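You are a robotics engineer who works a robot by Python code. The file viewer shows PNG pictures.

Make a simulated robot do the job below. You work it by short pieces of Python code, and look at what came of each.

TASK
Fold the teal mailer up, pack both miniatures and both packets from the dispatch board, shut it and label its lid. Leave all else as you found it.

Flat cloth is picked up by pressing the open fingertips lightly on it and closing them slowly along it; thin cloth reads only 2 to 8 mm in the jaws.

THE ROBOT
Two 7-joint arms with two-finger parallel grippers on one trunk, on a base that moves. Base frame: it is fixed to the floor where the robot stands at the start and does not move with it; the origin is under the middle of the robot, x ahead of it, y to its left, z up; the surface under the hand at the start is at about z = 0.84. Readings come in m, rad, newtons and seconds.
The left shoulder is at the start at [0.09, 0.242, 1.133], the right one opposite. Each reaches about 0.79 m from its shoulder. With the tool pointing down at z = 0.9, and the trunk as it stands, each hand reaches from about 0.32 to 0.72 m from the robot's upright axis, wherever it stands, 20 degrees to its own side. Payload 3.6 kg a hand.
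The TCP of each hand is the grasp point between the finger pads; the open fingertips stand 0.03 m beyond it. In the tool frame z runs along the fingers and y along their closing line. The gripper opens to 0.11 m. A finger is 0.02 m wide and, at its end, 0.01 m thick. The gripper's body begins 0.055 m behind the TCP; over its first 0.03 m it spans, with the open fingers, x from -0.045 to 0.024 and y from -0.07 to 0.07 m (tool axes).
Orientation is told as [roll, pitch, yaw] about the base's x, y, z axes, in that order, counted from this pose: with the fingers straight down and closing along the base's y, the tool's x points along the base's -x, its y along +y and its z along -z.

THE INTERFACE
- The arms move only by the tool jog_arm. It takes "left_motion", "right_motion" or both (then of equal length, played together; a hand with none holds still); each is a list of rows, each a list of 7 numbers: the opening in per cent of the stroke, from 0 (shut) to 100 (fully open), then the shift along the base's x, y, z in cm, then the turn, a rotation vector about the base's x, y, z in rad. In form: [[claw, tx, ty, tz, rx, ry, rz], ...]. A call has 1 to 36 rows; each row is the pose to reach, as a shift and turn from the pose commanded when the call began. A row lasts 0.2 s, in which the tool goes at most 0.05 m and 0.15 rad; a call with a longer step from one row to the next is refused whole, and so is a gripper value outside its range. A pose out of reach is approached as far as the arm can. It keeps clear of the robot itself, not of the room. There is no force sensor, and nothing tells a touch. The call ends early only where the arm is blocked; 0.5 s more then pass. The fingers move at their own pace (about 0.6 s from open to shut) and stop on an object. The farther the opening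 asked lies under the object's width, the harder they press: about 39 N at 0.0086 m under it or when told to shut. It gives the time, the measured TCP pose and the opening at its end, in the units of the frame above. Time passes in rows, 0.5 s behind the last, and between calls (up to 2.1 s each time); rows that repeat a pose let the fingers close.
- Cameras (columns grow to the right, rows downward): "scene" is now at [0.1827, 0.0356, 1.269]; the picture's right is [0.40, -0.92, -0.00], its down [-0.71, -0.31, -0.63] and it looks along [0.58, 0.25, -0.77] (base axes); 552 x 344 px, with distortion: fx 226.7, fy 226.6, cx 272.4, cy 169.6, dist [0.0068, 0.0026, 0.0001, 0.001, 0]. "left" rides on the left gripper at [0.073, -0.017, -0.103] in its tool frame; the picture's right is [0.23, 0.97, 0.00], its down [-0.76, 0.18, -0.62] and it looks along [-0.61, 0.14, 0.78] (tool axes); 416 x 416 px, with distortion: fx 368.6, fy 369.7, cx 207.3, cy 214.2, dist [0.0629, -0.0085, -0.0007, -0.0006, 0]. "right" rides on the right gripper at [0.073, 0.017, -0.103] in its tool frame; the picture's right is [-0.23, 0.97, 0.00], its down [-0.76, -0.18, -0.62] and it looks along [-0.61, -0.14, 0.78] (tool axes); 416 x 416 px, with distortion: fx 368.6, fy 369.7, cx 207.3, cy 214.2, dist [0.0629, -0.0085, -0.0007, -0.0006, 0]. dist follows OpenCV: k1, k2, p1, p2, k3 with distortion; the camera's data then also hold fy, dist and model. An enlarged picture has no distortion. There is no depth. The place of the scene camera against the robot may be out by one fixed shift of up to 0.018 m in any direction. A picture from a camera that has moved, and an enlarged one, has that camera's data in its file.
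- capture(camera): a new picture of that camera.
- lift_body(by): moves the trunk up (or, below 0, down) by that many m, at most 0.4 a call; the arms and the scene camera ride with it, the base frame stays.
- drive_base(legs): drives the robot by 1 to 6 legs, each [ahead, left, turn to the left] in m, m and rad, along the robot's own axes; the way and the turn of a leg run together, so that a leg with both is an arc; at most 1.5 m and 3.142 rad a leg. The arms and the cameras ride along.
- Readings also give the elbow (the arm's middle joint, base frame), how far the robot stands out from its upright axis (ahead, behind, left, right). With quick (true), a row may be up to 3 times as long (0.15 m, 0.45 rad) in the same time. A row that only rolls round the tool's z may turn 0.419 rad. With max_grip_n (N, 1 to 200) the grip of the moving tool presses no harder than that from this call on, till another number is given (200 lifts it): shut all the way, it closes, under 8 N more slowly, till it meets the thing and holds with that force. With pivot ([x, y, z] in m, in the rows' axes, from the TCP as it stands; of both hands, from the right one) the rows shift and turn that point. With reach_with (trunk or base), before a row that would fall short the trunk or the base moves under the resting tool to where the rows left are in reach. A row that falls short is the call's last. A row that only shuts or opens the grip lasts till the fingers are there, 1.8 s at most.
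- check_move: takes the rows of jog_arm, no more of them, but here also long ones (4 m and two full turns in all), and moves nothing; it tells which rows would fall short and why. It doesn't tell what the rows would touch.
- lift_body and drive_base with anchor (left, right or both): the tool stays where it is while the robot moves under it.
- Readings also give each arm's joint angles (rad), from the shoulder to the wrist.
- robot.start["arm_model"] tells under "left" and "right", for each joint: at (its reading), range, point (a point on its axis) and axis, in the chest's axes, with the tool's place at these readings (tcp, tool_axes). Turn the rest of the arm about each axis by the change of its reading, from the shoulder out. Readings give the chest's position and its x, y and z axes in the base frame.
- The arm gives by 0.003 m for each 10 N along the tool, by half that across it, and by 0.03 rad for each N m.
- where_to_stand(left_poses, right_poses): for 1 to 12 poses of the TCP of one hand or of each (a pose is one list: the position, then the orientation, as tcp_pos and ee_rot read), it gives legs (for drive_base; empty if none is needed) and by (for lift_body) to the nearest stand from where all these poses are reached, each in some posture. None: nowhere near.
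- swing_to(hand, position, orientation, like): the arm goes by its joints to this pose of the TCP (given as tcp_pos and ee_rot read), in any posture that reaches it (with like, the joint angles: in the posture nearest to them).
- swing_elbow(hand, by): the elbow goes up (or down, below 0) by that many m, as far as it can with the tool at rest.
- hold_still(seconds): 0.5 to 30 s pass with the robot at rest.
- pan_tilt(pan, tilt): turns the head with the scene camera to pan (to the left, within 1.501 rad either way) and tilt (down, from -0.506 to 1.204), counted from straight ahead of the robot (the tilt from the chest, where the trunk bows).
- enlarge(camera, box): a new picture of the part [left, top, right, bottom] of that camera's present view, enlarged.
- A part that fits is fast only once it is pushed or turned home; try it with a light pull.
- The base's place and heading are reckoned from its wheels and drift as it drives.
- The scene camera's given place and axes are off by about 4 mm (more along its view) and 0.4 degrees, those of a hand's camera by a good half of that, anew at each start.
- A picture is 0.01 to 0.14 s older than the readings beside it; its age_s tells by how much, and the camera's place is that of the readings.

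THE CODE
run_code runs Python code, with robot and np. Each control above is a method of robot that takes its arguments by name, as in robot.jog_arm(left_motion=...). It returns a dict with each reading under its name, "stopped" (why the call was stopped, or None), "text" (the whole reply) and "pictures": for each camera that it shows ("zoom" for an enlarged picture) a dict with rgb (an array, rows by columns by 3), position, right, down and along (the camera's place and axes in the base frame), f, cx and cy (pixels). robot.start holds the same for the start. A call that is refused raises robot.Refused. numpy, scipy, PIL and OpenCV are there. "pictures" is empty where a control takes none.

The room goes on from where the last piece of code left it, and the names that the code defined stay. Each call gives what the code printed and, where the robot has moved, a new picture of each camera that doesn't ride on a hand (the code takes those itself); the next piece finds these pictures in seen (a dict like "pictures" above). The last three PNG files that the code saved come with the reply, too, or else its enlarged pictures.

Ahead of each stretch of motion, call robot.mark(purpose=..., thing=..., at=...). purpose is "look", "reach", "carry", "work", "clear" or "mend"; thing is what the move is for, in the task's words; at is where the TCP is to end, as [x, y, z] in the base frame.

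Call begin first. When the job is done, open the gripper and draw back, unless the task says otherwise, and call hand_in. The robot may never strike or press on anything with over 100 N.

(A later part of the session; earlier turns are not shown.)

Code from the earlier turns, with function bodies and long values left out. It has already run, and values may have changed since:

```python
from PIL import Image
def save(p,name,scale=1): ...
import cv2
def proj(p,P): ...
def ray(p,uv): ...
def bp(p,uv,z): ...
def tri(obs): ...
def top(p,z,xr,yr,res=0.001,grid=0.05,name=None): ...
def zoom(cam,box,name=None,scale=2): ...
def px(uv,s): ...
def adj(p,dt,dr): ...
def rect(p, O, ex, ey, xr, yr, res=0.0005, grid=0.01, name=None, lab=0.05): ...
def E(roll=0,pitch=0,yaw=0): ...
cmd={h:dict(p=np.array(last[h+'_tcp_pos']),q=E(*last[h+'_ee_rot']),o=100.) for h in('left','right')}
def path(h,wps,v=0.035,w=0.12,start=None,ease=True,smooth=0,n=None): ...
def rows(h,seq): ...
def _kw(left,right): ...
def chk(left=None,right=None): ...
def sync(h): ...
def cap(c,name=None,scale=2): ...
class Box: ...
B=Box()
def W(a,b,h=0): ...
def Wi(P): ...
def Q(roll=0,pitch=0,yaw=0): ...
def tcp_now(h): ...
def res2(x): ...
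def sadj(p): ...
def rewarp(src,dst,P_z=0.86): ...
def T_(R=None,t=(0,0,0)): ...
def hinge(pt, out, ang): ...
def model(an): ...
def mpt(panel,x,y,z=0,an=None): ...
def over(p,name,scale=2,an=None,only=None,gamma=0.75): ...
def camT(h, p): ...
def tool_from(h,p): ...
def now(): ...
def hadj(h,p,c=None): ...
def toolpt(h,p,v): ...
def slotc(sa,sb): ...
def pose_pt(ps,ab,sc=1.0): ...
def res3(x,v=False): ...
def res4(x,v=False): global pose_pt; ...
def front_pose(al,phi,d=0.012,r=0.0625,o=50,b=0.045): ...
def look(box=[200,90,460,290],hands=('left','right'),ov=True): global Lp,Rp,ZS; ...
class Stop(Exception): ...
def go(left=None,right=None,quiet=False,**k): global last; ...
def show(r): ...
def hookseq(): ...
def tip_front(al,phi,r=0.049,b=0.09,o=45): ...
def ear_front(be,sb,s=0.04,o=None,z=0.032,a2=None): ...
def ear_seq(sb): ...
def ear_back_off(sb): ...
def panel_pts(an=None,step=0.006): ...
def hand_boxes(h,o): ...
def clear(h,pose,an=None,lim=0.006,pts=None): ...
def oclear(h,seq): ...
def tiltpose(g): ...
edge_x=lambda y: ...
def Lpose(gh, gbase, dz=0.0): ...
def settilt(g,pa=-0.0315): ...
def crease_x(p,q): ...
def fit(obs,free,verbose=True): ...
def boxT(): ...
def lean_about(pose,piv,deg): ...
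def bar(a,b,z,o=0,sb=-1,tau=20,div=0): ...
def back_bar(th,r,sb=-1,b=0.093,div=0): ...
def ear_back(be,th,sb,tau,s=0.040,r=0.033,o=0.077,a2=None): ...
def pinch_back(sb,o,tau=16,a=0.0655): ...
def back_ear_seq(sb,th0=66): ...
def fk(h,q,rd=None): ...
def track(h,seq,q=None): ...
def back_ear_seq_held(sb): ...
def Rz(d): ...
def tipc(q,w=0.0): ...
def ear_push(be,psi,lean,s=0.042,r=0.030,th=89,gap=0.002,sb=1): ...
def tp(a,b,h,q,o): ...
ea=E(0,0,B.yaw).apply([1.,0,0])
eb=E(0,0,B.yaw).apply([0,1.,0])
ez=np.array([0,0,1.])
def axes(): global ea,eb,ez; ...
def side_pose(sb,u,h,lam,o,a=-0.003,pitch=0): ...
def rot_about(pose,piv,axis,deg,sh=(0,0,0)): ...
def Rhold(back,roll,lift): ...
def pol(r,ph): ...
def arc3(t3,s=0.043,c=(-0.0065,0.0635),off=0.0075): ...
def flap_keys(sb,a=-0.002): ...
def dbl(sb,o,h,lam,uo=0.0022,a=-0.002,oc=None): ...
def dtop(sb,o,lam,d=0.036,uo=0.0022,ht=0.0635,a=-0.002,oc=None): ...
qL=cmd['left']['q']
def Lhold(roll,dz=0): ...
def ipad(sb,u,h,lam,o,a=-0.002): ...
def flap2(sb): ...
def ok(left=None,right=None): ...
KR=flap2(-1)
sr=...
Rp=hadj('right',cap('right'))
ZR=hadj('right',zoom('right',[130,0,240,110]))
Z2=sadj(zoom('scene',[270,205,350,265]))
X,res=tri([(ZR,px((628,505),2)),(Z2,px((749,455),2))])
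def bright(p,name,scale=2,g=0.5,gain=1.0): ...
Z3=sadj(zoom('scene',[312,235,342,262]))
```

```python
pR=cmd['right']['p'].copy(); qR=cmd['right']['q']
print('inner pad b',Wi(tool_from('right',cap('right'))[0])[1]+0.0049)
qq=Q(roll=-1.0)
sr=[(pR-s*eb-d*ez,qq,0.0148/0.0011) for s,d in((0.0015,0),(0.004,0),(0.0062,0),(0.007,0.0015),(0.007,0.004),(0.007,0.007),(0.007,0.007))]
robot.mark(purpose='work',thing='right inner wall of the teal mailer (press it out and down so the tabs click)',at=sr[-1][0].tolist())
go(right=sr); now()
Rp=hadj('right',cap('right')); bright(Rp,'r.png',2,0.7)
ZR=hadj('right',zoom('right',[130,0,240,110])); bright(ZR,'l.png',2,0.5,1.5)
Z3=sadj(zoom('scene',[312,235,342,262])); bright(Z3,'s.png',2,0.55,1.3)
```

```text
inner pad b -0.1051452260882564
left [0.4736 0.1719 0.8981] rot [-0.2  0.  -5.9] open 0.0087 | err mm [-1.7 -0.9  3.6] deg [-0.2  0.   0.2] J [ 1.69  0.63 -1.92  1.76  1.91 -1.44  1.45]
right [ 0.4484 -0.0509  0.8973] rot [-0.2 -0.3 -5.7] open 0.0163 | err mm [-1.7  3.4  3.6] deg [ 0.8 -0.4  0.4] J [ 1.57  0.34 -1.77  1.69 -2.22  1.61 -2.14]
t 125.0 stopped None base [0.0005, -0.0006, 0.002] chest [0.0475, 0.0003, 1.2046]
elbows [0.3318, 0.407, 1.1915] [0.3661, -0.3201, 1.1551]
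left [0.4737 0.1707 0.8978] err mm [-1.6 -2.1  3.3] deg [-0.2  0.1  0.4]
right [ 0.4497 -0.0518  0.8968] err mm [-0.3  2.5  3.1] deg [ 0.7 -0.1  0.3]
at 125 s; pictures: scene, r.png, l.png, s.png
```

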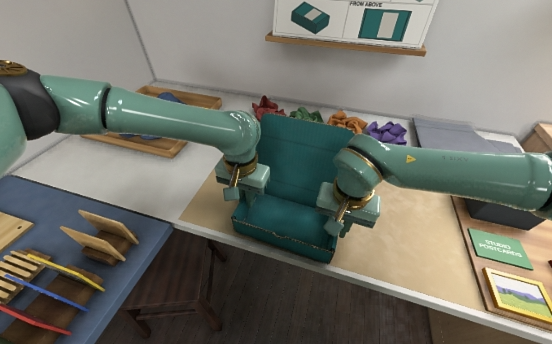

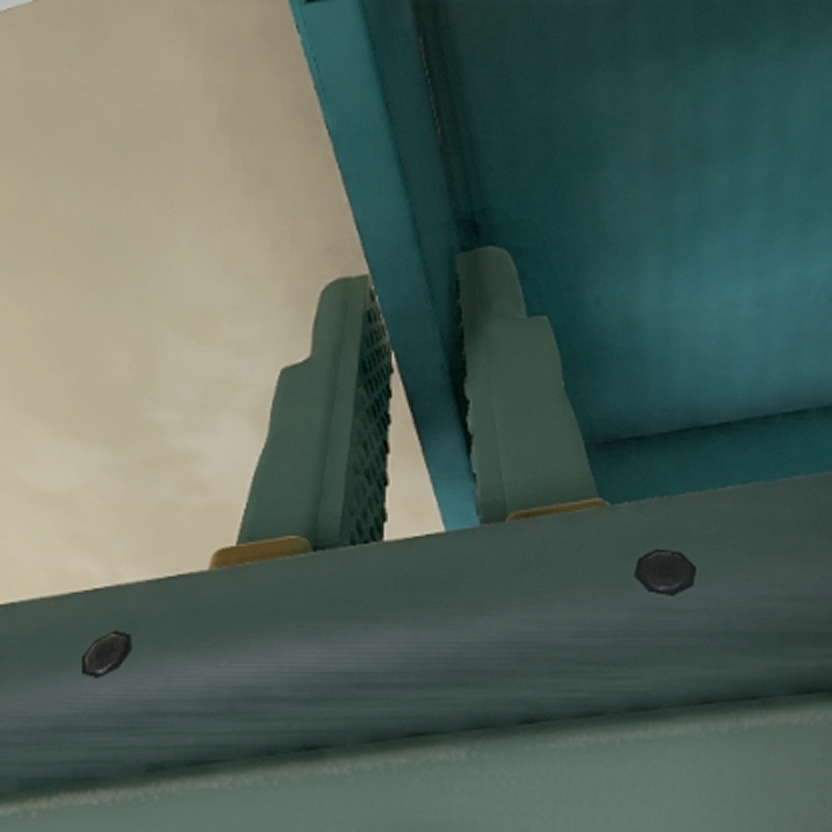

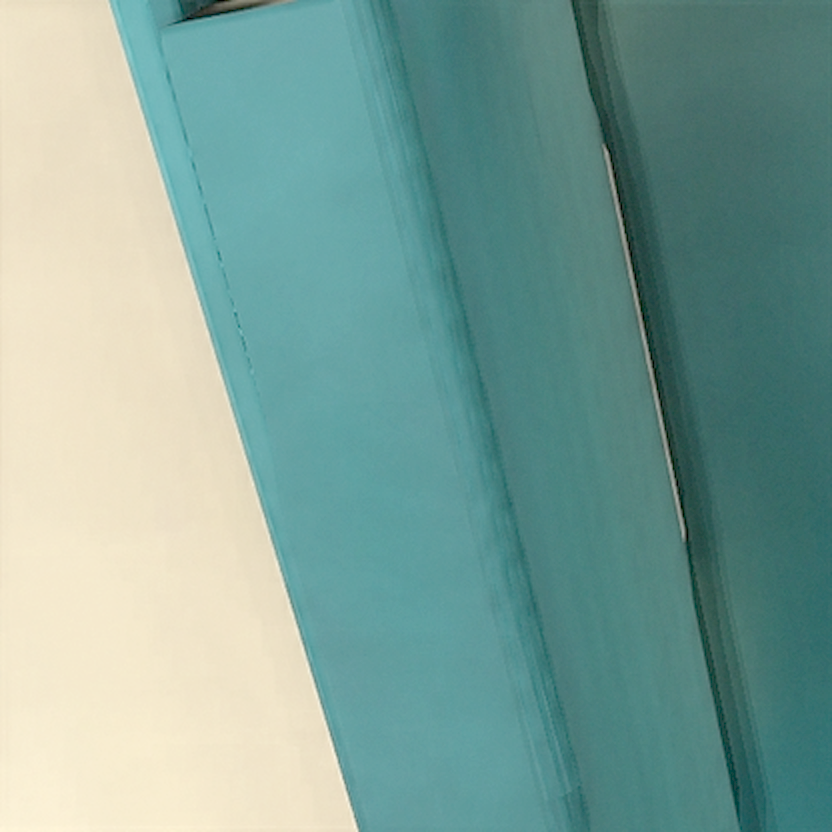

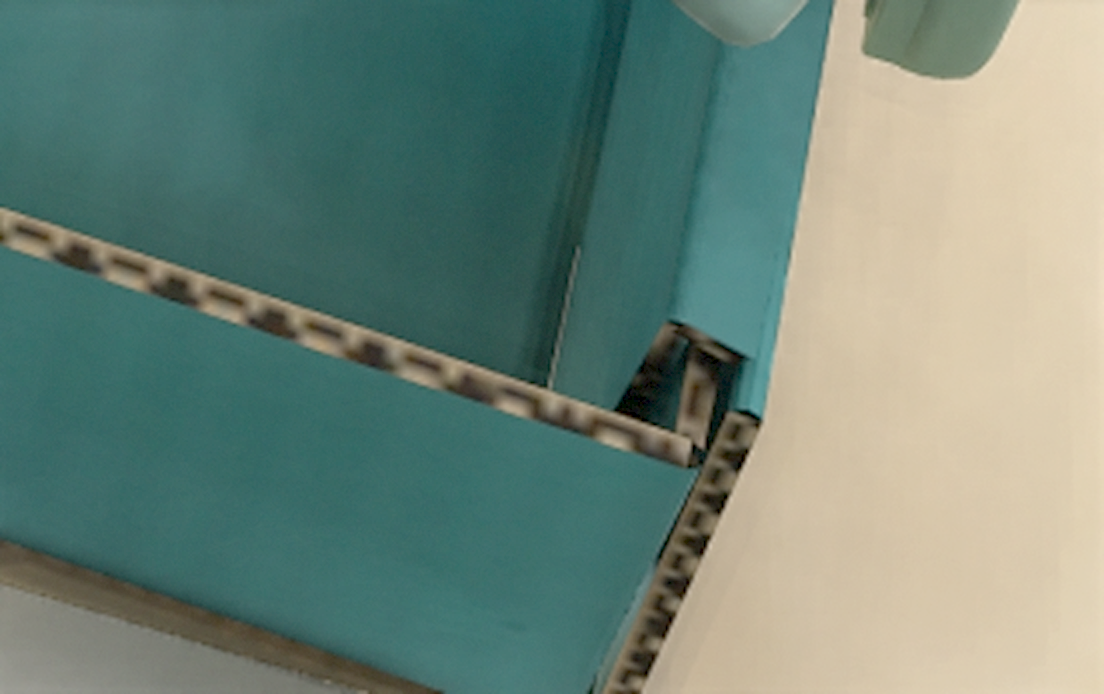

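```python
for nm,uv,h in(('front wall corner',(690,452),0.0622),('ear top',(700,372),0.0595),('bead end',(578,248),0.001),('bead near',(552,385),0.001),('c3 outer',(672,324),0.067),('c2 outer',(757,414),0.063)):
    print(nm,np.round(Wi(bp(Z3,[px(uv,2)],B.z+h)[0]),4))
for nm,uv,h in(('bead',(685,541),0.001),('bead2',(607,146),0.001),('strip outer corner',(162,25),0.065),('edge',(356,830),0.063),('c3',(580,830),0.065)):
    print(nm,np.round(Wi(bp(ZR,[px(uv,2)],B.z+h)[0]),4))
Z2=sadj(zoom('scene',[290,175,380,265])); bright(Z2,'s.png',2,0.6,1.2)
ZR2=hadj('right',zoom('right',[170,150,330,310])); bright(ZR2,'r.png',2,0.55,1.3)
Lp=hadj('left',cap('left')); bright(Lp,'l.png',2,0.7)
```

```text
front wall corner [-0.074  -0.1113  0.0622]
ear top [-0.0659 -0.1112  0.0595]
bead end [-0.0269 -0.1046  0.001 ]
bead near [-0.0405 -0.1048  0.001 ]
c3 outer [-0.0667 -0.1078  0.067 ]
c2 outer [-0.0696 -0.1155  0.063 ]
bead [-0.0243 -0.1057  0.001 ]
bead2 [-0.0445 -0.1056  0.001 ]
strip outer corner [-0.0632 -0.1147  0.065 ]
edge [-0.0372 -0.1163  0.063 ]
c3 [-0.0363 -0.1083  0.065 ]
at 125 s; pictures: s.png, r.png, l.png
```

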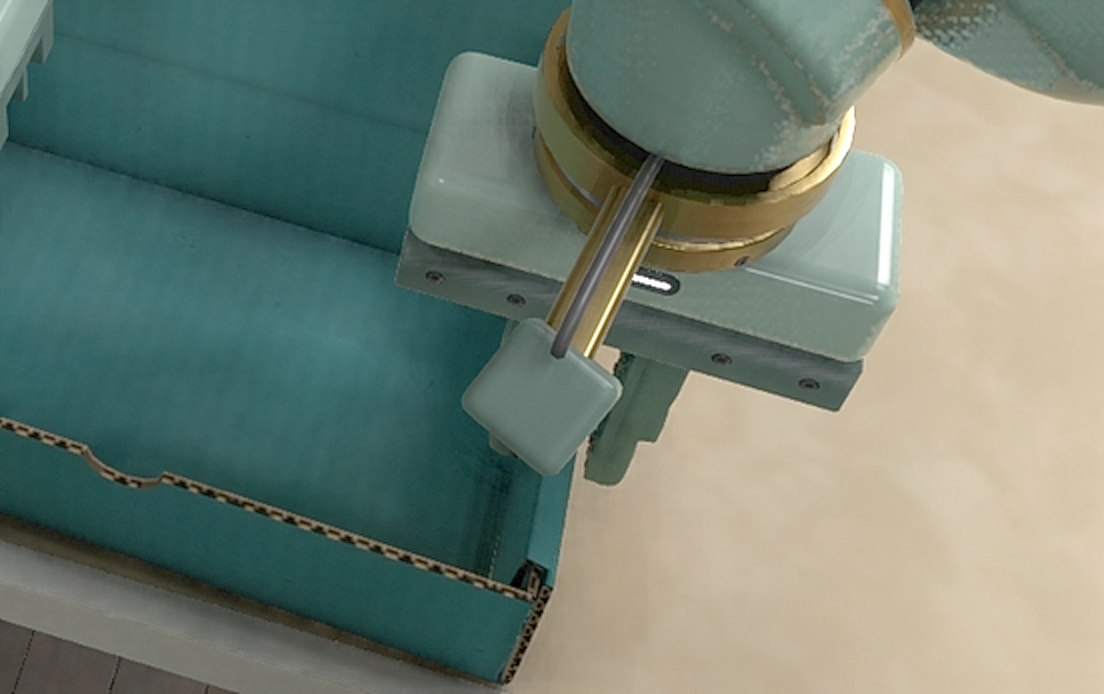

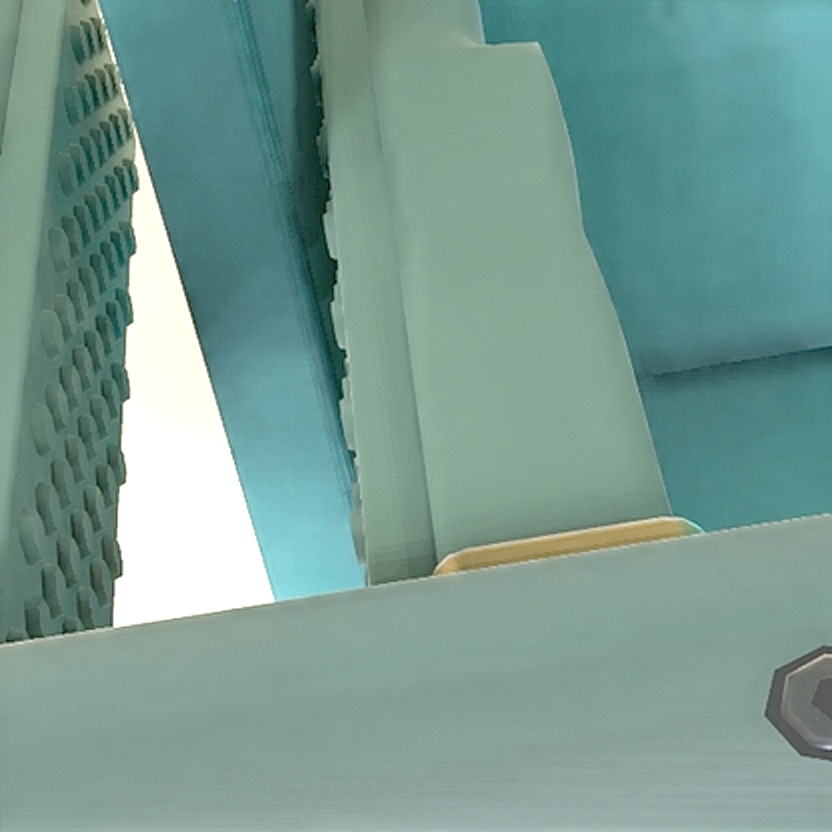

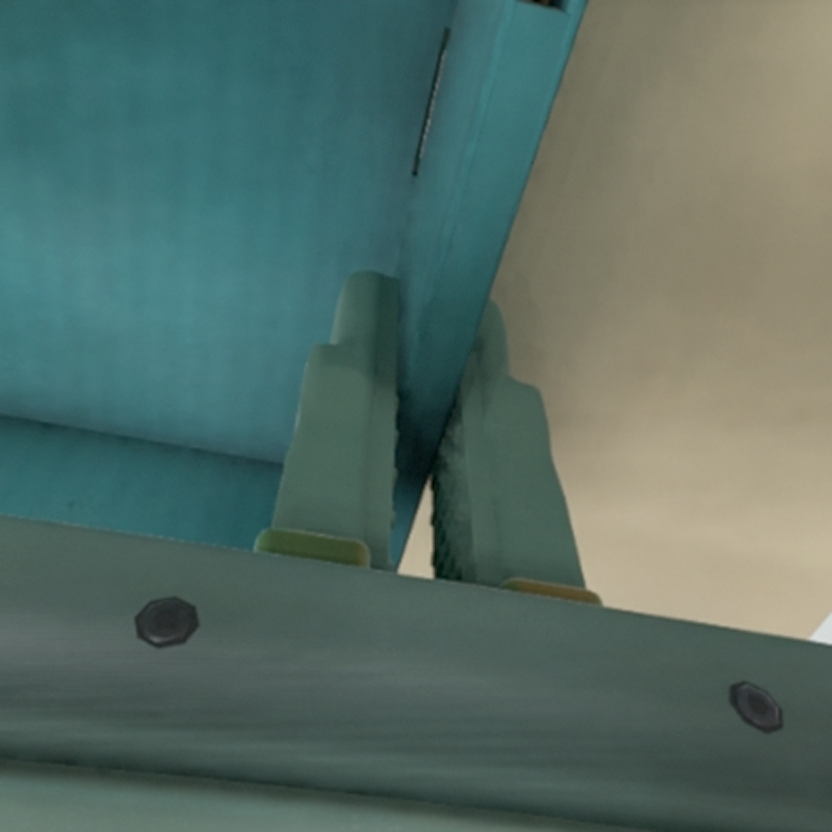

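```python
qq2=Q(roll=-2.5)
def tipfix(p,q0_,q1_): return p+0.03*q0_.apply([0,0,-1.])-0.03*q1_.apply([0,0,-1.])
oo=cmd['right']['o']; base=tipfix(pR-0.007*eb,qq,qq2)
sr=[(base-0.003*ez,qq2,oo),(base-0.0005*eb+0.000*ez,qq2,oo),(base-0.001*eb+0.001*ez,qq2,oo)]
robot.mark(purpose='mend',thing='right inner wall of the teal mailer (tabs on the lip of the slots)',at=sr[-1][0].tolist())
go(right=sr); now()
ZR=hadj('right',zoom('right',[130,0,240,110])); bright(ZR,'l.png',2,0.5,1.5)
Z3=sadj(zoom('scene',[312,235,342,262])); bright(Z3,'s.png',2,0.55,1.3)
```

```text
left [0.4733 0.1698 0.8977] rot [-0.6  0.  -5.9] open 0.0087 | err mm [-2.  -3.   3.2] deg [-0.6  0.1  0.2] J [ 1.69  0.64 -1.92  1.76  1.91 -1.43  1.44]
right [ 0.449  -0.0526  0.9003] rot [-1.7 -0.1 -5.6] open 0.0167 | err mm [-1.   1.9 -1.4] deg [ 0.8 -0.1  0.6] J [ 1.58  0.33 -1.78  1.69 -2.21  1.64 -2.15]
t 125.9 stopped None base [0.0005, -0.0006, 0.002] chest [0.0481, 0.0002, 1.2045]
elbows [0.3313, 0.4051, 1.1922] [0.3688, -0.3154, 1.1621]
left [0.4718 0.1704 0.8975] err mm [-3.5 -2.4  3. ] deg [-0.7  0.2  0.4]
right [ 0.4493 -0.0526  0.8988] err mm [-0.7  1.9 -2.8] deg [ 0.8 -0.   0.5]
at 126 s; pictures: scene, l.png, s.png
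```

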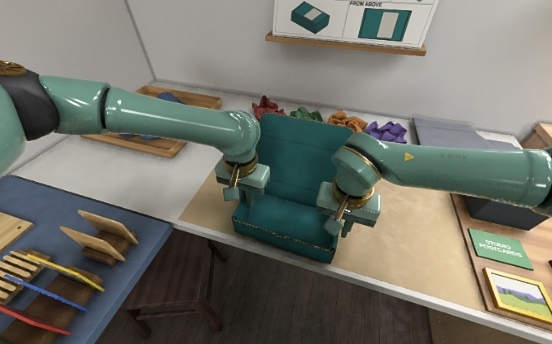

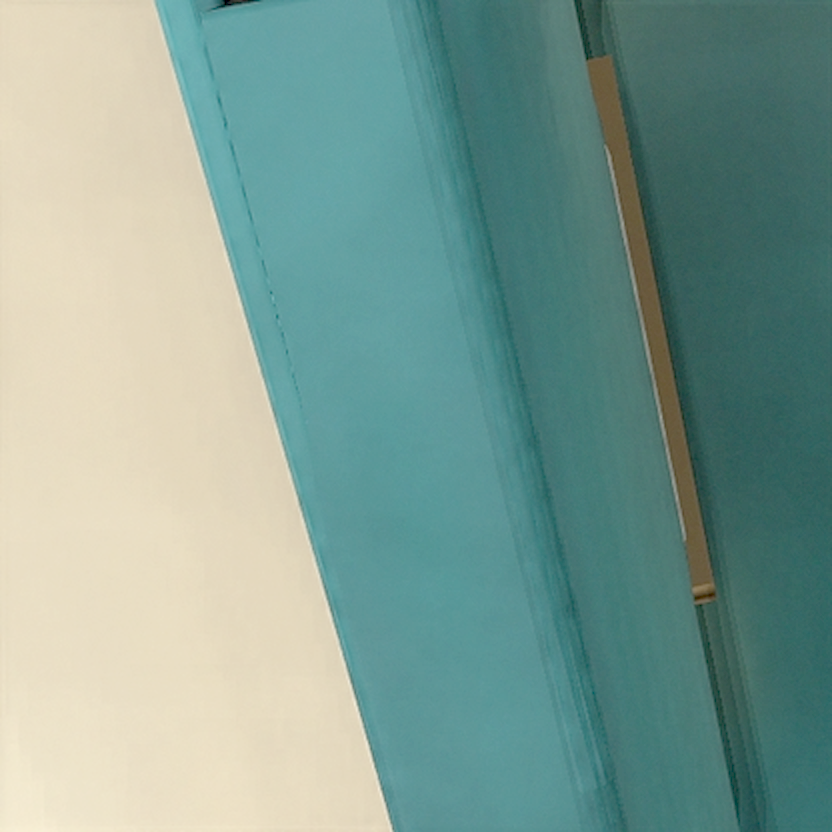

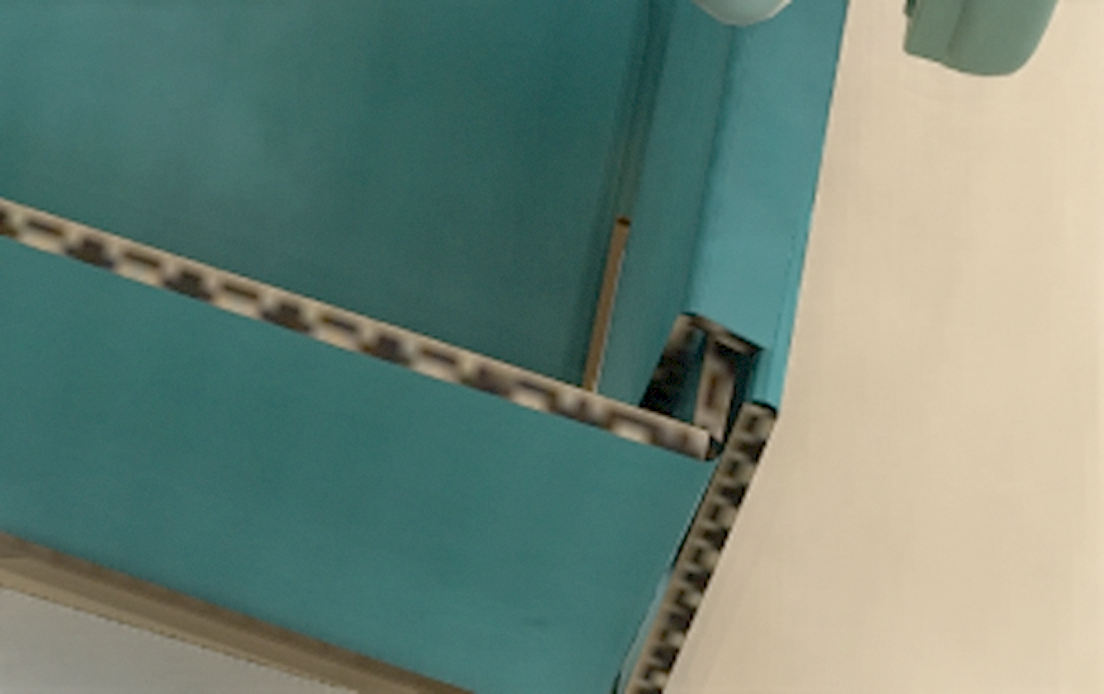

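```python
sr=[(base-0.0015*eb-d*ez,qq2,oo) for d in(0.002,0.005,0.008,0.011,0.013)]
robot.mark(purpose='work',thing='right inner wall of the teal mailer (press it down so the tabs click)',at=sr[-1][0].tolist())
go(right=sr); now()
ZL=hadj('left',zoom('left',[180,0,290,110])); bright(ZL,'r.png',2,0.6,1.2)
ZR=hadj('right',zoom('right',[130,0,240,110])); bright(ZR,'l.png',2,0.5,1.5)
Z3=sadj(zoom('scene',[312,235,342,262])); bright(Z3,'s.png',2,0.55,1.3)
```

```text
left [0.4739 0.1697 0.8976] rot [-0.4  0.1 -6. ] open 0.0087 | err mm [-1.4 -3.1  3.1] deg [-0.4  0.1  0.2] J [ 1.69  0.63 -1.92  1.76  1.91 -1.44  1.45]
right [ 0.4486 -0.0525  0.8908] rot [-1.5  0.1 -5.6] open 0.0163 | err mm [-1.4  2.5  3.1] deg [ 1.  -0.   0.5] J [ 1.57  0.33 -1.79  1.67 -2.22  1.62 -2.15]
t 127.2 stopped None base [0.0005, -0.0006, 0.002] chest [0.0476, -0.0002, 1.2046]
elbows [0.3351, 0.4026, 1.1905] [0.3668, -0.3149, 1.156]
left [0.4739 0.1708 0.8979] err mm [-1.4 -2.   3.4] deg [-0.3  0.   0.3]
right [ 0.4499 -0.0536  0.8908] err mm [-0.   1.5  3.1] deg [0.9 0.1 0.5]
at 127 s; pictures: scene, r.png, l.png, s.png
```

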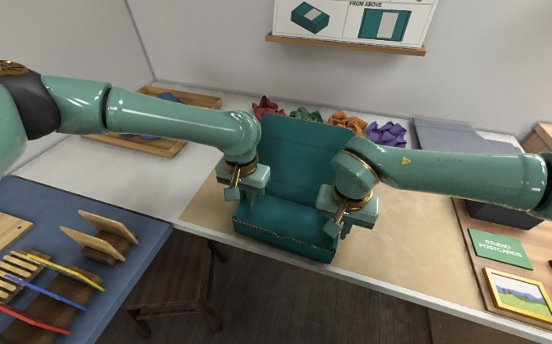

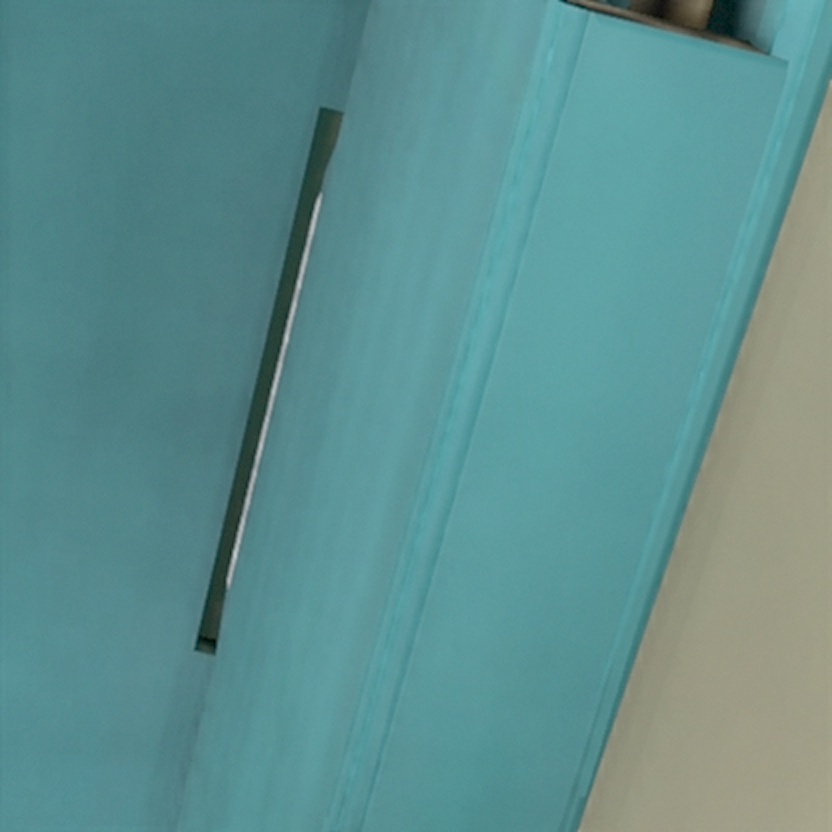

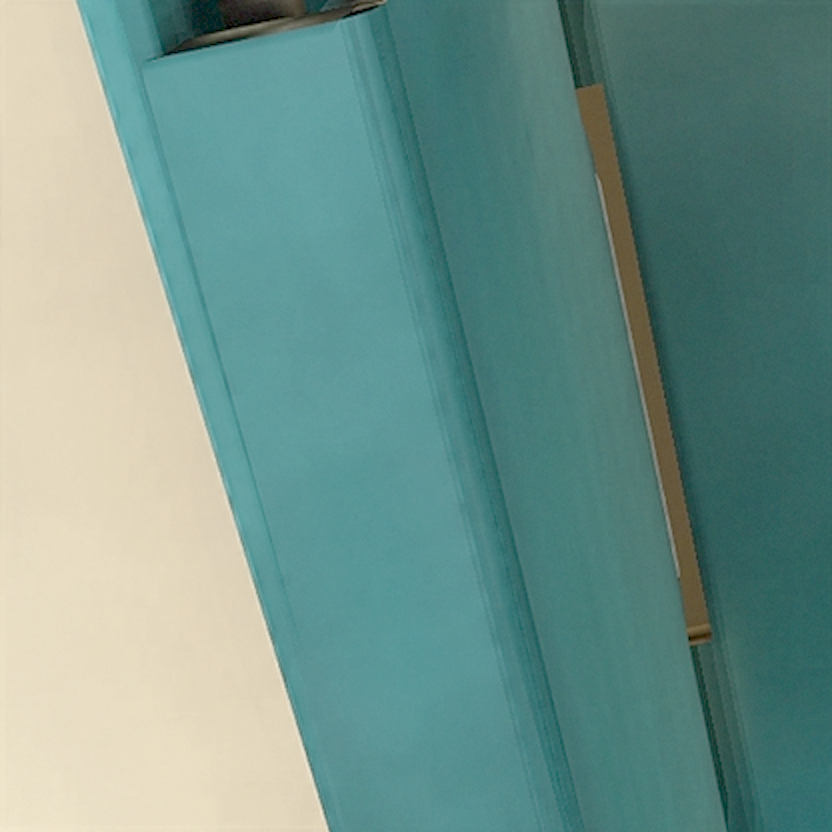

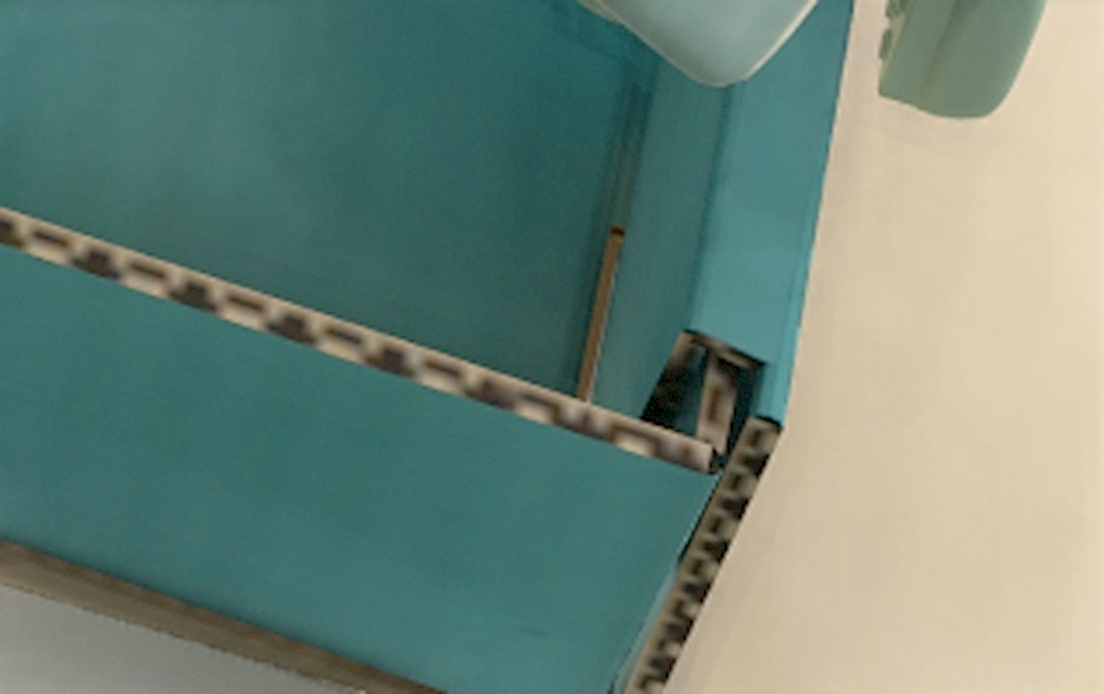

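```python
def on_a(p,uv,a):
    d=ray(p,[uv])[0]; o=np.array(p['position']); t=(a-Wi(o)[0])/(d@ea); return Wi(o+t*d)
for nm,uv in(('c3',(688,331)),('c2',(766,364)),('outer top',(778,424)),('front wall',(712,452))): print(nm,np.round(on_a(Z3,px(uv,2),-0.066),4))
Z4=sadj(zoom('scene',[226,200,256,227])); bright(Z4,'l.png',2,0.6,1.2)
Z5=sadj(zoom('scene',[321,240,341,254])); bright(Z5,'s.png',2,0.6,1.2)
```

```text
c3 [-0.066  -0.1096  0.0655]
c2 [-0.066  -0.1158  0.0643]
outer top [-0.066  -0.1184  0.0557]
front wall [-0.066  -0.1147  0.048 ]
at 127 s; pictures: l.png, s.png
```

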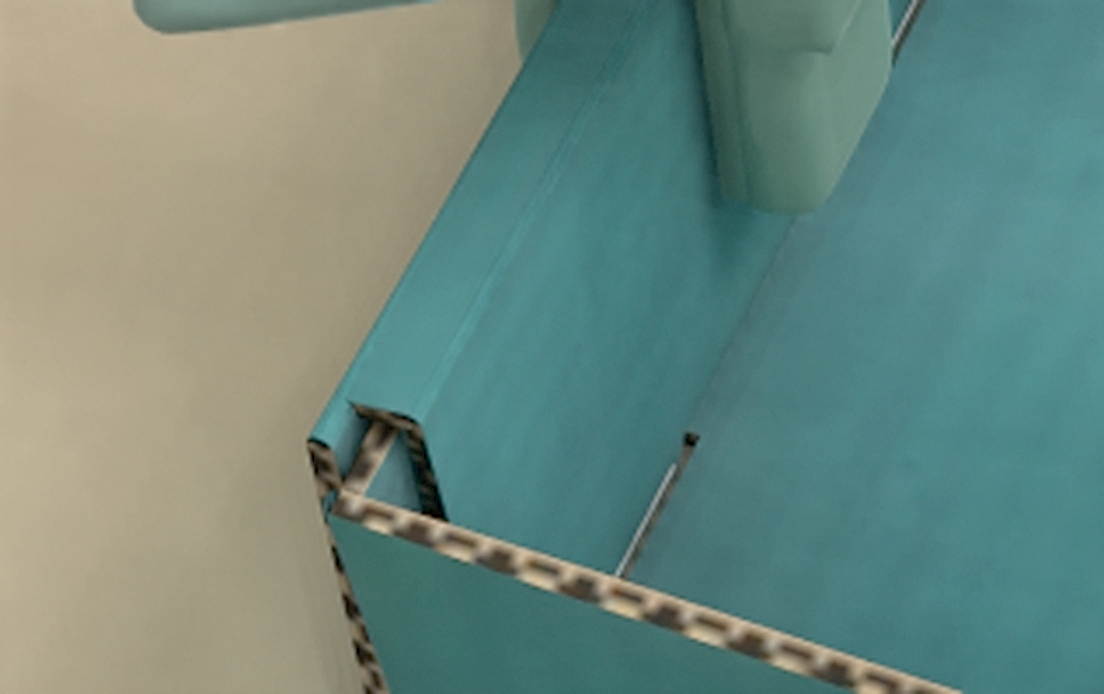

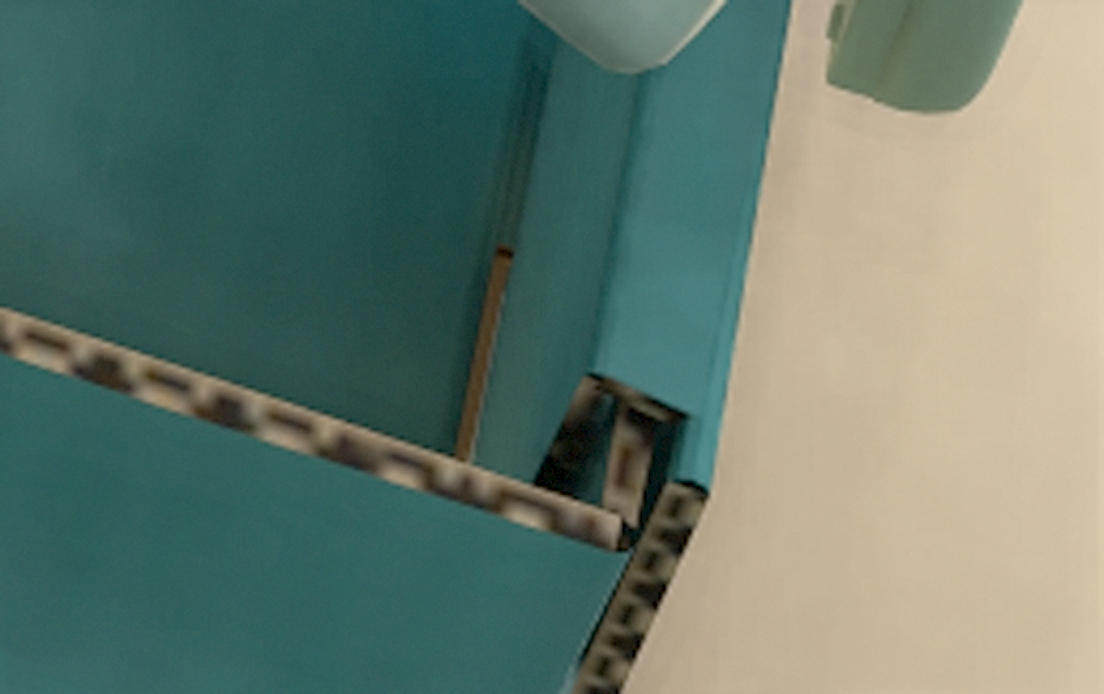

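```python
a=on_a(Z4,px((349,402),2),-0.066); b=on_a(Z4,px((412,417),2),-0.066); print('left c2,c3',a,b,'slope deg',np.degrees(np.arctan2(b[2]-a[2],abs(b[1]-a[1]))))
a=on_a(Z5,px((692,415),2),-0.066); b=on_a(Z5,px((596,373),2),-0.066); print('right c2,c3',a,b,'slope deg',np.degrees(np.arctan2(b[2]-a[2],abs(b[1]-a[1]))))
```

```text
left c2,c3 [-0.066   0.1096  0.0651] [-0.066   0.1035  0.066 ] slope deg 8.48318771125467
right c2,c3 [-0.066  -0.116   0.0645] [-0.066  -0.1097  0.0658] slope deg 11.935545829948461
at 127 s; pictures: none, as the robot has not moved
```

```python
pRm=np.array([0.4492,-0.053,0.8908]); pLm=np.array([0.4739,0.1705,0.8976])
sr=[(pRm+0.0005*eb,qq2,oo),(pRm+0.002*eb+0.0005*ez,qq,20),(pRm+0.002*eb+0.001*ez,Q(),20),(pRm+0.002*eb+0.002*ez,Q(),20)]
oL=cmd['left']['o']
sl=[(pLm+0.001*eb,qL,oL),(pLm+0.001*eb,qL,oL),(pLm+0.001*eb,qL,20),(pLm+0.001*eb+0.001*ez,qL,20)]
robot.mark(purpose='work',thing='tabs of the teal mailer (check that they hold)',at=sr[-1][0].tolist())
go(left=sl,right=sr); now()
Lp=hadj('left',cap('left')); bright(Lp,'l.png',2,0.7); Rp=hadj('right',cap('right')); bright(Rp,'r.png',2,0.6,1.2)
Z2=sadj(zoom('scene',[222,180,352,266])); bright(Z2,'s.png',2,0.6,1.2)
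```

```text
left [0.4733 0.1737 0.8981] rot [ 0.2  0.1 -6. ] open 0.0216 | err mm [-0.7  2.2 -0.5] deg [0.2 0.1 0.2] J [ 1.7   0.64 -1.93  1.76  1.91 -1.45  1.45]
right [ 0.4468 -0.0519  0.8908] rot [ 0.   0.1 -6.1] open 0.022 | err mm [-2.6 -0.9 -2. ] deg [0.  0.1 0. ] J [ 1.56  0.35 -1.77  1.69 -2.22  1.6  -2.13]
t 128.4 stopped None base [0.0005, -0.0006, 0.002] chest [0.048, 0.0005, 1.2055]
elbows [0.3313, 0.4059, 1.1902] [0.3676, -0.3222, 1.156]
left [0.4729 0.1743 0.8979] err mm [-1.1  2.8 -0.7] deg [0.2 0.2 0.4]
right [ 0.4492 -0.0516  0.8905] err mm [-0.2 -0.6 -2.3] deg [0.  0.2 0.1]
at 128 s; pictures: scene, l.png, r.png, s.png
```

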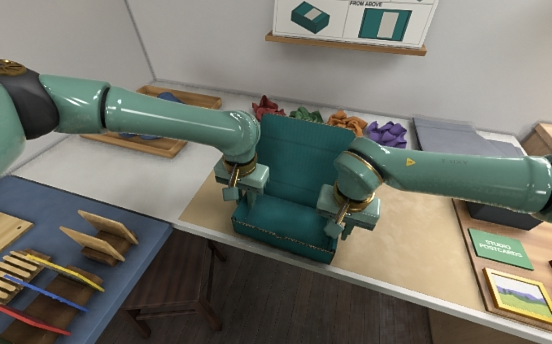

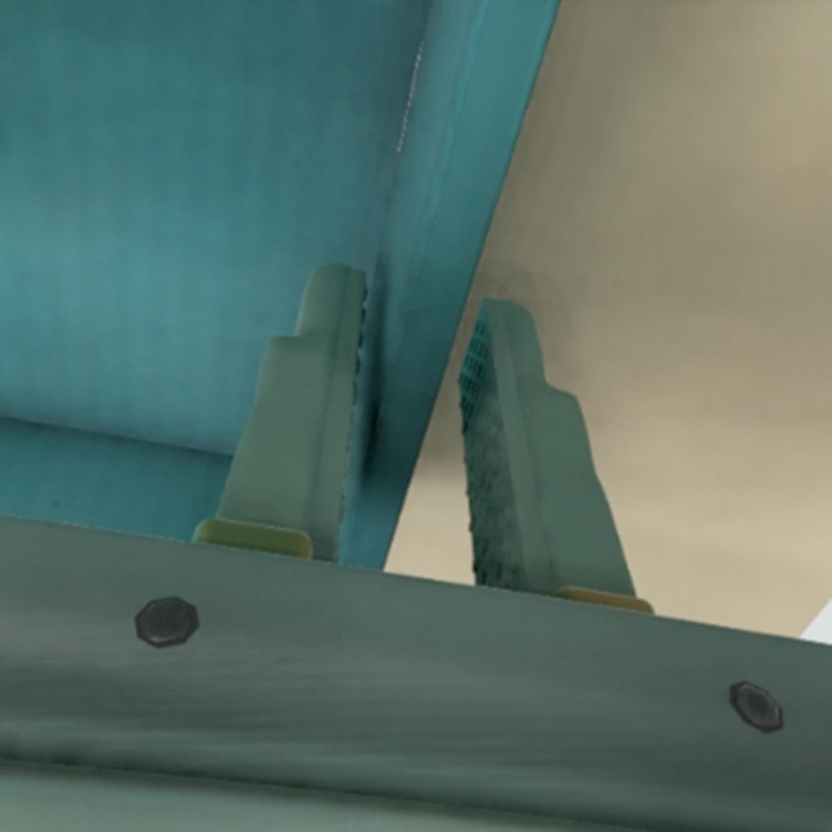

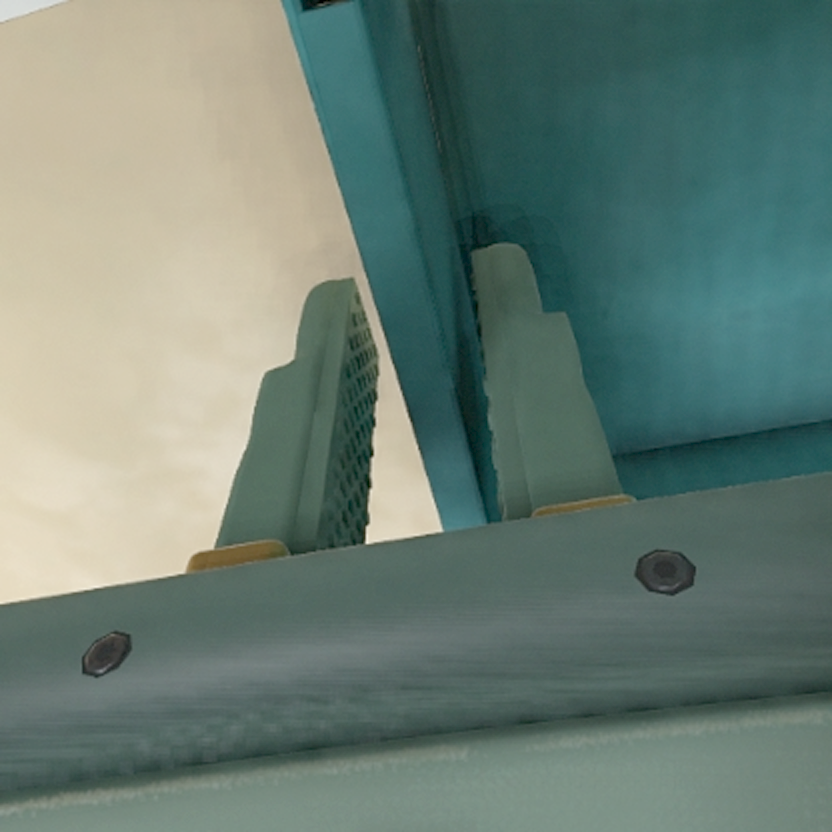

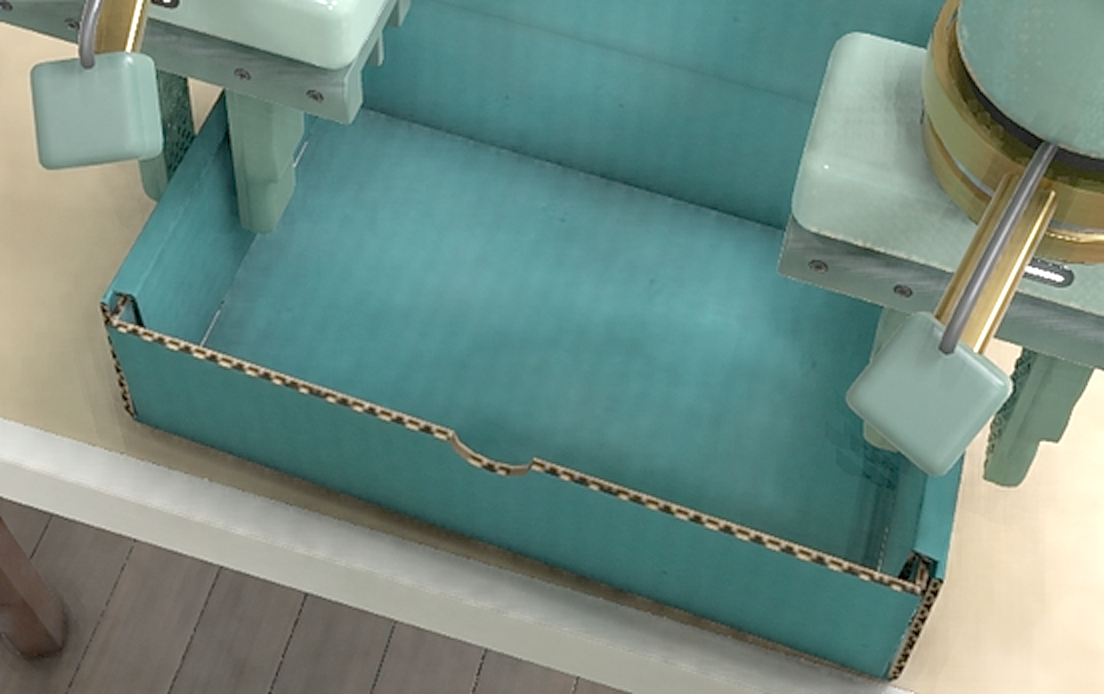

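```python
ZL=hadj('left',zoom('left',[150,0,310,160])); bright(ZL,'l.png',2,0.6,1.2)
ZR=hadj('right',zoom('right',[130,0,290,160])); bright(ZR,'r.png',2,0.5,1.5)
Z4=sadj(zoom('scene',[226,200,256,227])); bright(Z4,'s.png',2,0.6,1.2)
for h,Z,uv in(('left',ZL,(0,0)),):
    pass
```

```text
at 128 s; pictures: l.png, r.png, s.png
```

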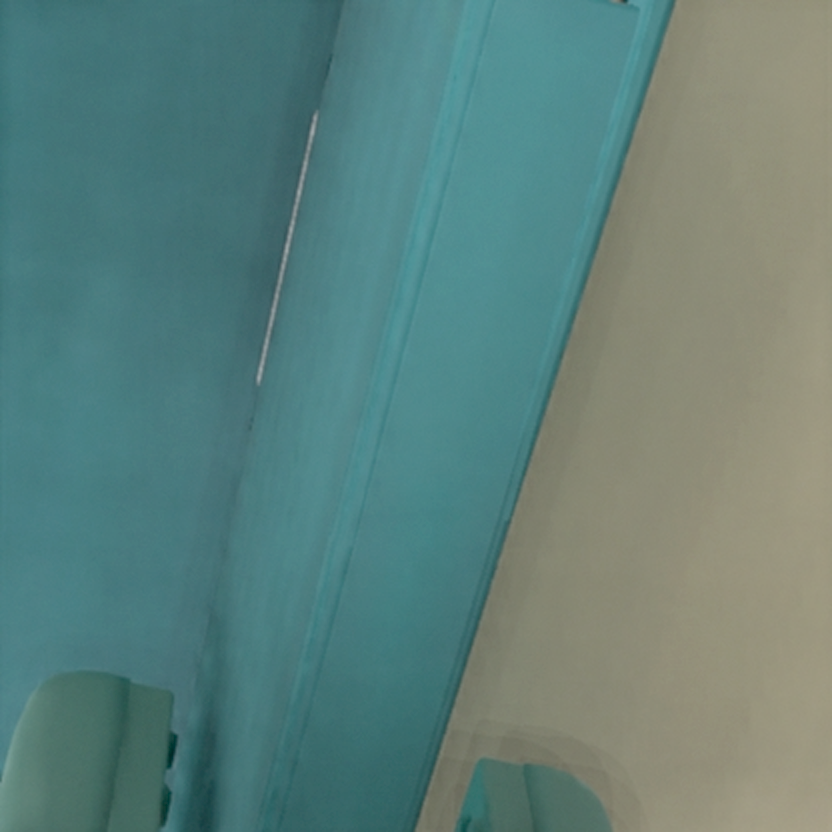

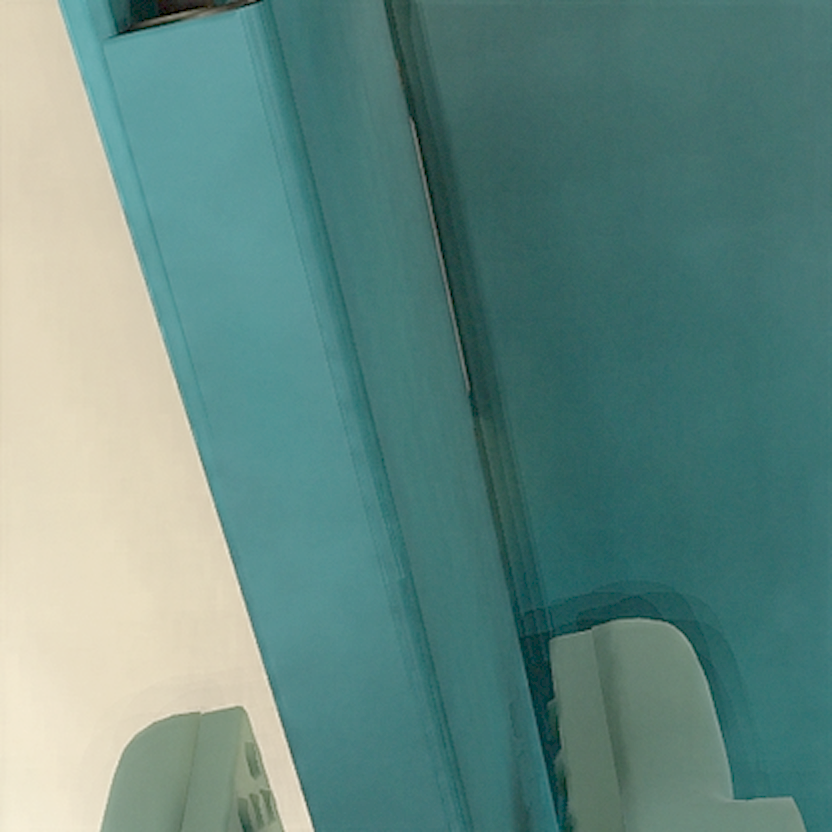

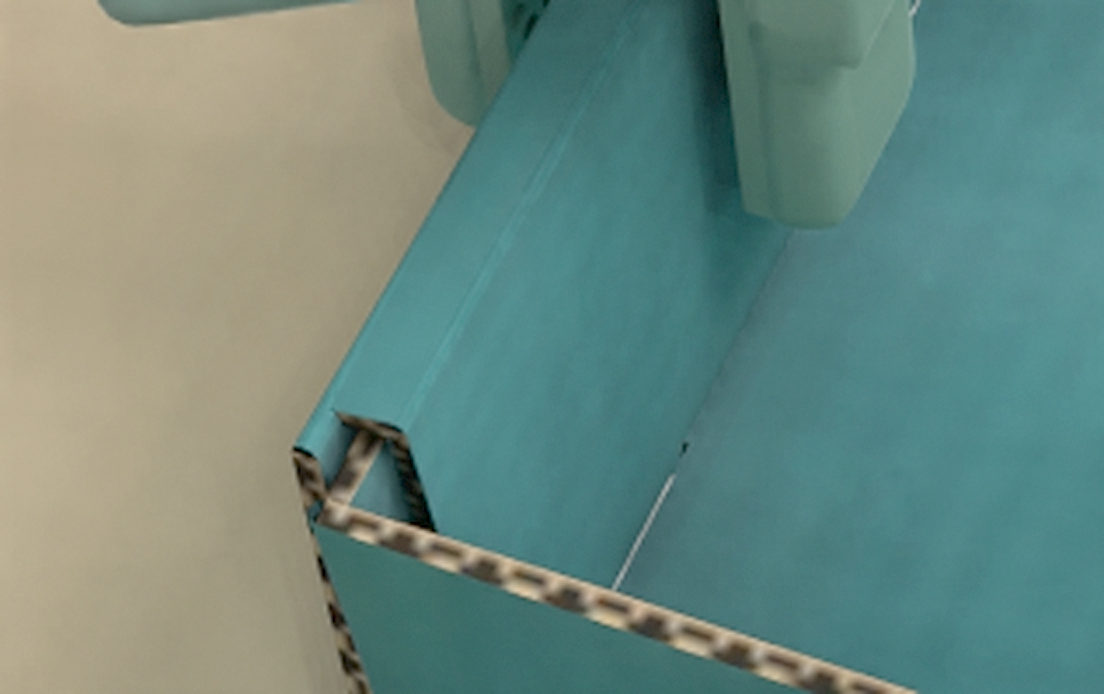

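```python
for h,e in(('left',[-0.001,0.0025,-0.0006]),('right',[-0.001,-0.0008,-0.002])): cmd[h]['p']=cmd[h]['p']+e
wl_=Wi(bp(ZL,[px((500,0),2),px((290,830),2)],B.z+0.066)); wr_=Wi(bp(ZR,[px((235,10),2),px((450,830),2)],B.z+0.066)); print(wl_,wr_)
bl_,br_=wl_[:,1].mean(),wr_[:,1].mean()
sq={}
for h,b in(('left',bl_+0.001),('right',br_-0.001)):
    p=cmd[h]['p']; up=lambda hh,o,b=b:tp(-0.001,b,hh,Q(),o)
    h0=Wi(p)[2]-0.03; b0=Wi(p)[1]
    sq[h]=[tp(-0.002,b0,(h0+0.06)/2,Q(),20),tp(-0.002,b0,0.066,Q(),20),up(0.076,20),up(0.078,0),up(0.076,0),up(0.070,0),up(0.064,0),up(0.059,0),up(0.058,0)]
ok(**sq)
robot.mark(purpose='work',thing='tops of both side walls of the teal mailer (press the tabs home)',at=sq['right'][-1][0].tolist())
go(**sq); now()
ZL=hadj('left',zoom('left',[150,40,310,200])); bright(ZL,'l.png',2,0.6,1.2)
ZR=hadj('right',zoom('right',[130,40,290,200])); bright(ZR,'r.png',2,0.5,1.5)
Z2=sadj(zoom('scene',[222,180,352,266])); bright(Z2,'s.png',2,0.6,1.2)
```

```text
[[-0.0657  0.1062  0.066 ]
 [-0.0262  0.1067  0.066 ]] [[-0.0638 -0.1084  0.066 ]
 [-0.0254 -0.108   0.066 ]]
every row is in reach
left [0.4777 0.1663 0.936 ] rot [ 0.1 -0.2 -6. ] open 0.0001 | err mm [ 2.7 -2.5  4.8] deg [ 0.1 -0.2  0.1] J [ 1.77  0.63 -1.91  1.78  2.   -1.51  1.48]
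right [ 0.4527 -0.0457  0.9356] rot [ 0.2 -0.3 -6.1] open 0.0 | err mm [0.8 1.  4.4] deg [ 0.2 -0.3  0. ] J [ 1.65  0.34 -1.74  1.71 -2.15  1.66 -2.15]
t 130.4 stopped None base [0.0006, -0.0006, 0.002] chest [0.0468, 0.0009, 1.2068]
elbows [0.3335, 0.4041, 1.2136] [0.3715, -0.3179, 1.1821]
left [0.4768 0.1664 0.9371] err mm [ 1.9 -2.3  5.9] deg [ 0.3 -0.   0.2]
right [ 0.454  -0.0462  0.9366] err mm [2.1 0.5 5.4] deg [ 0.1 -0.2  0.2]
at 130 s; pictures: scene, l.png, r.png, s.png
```

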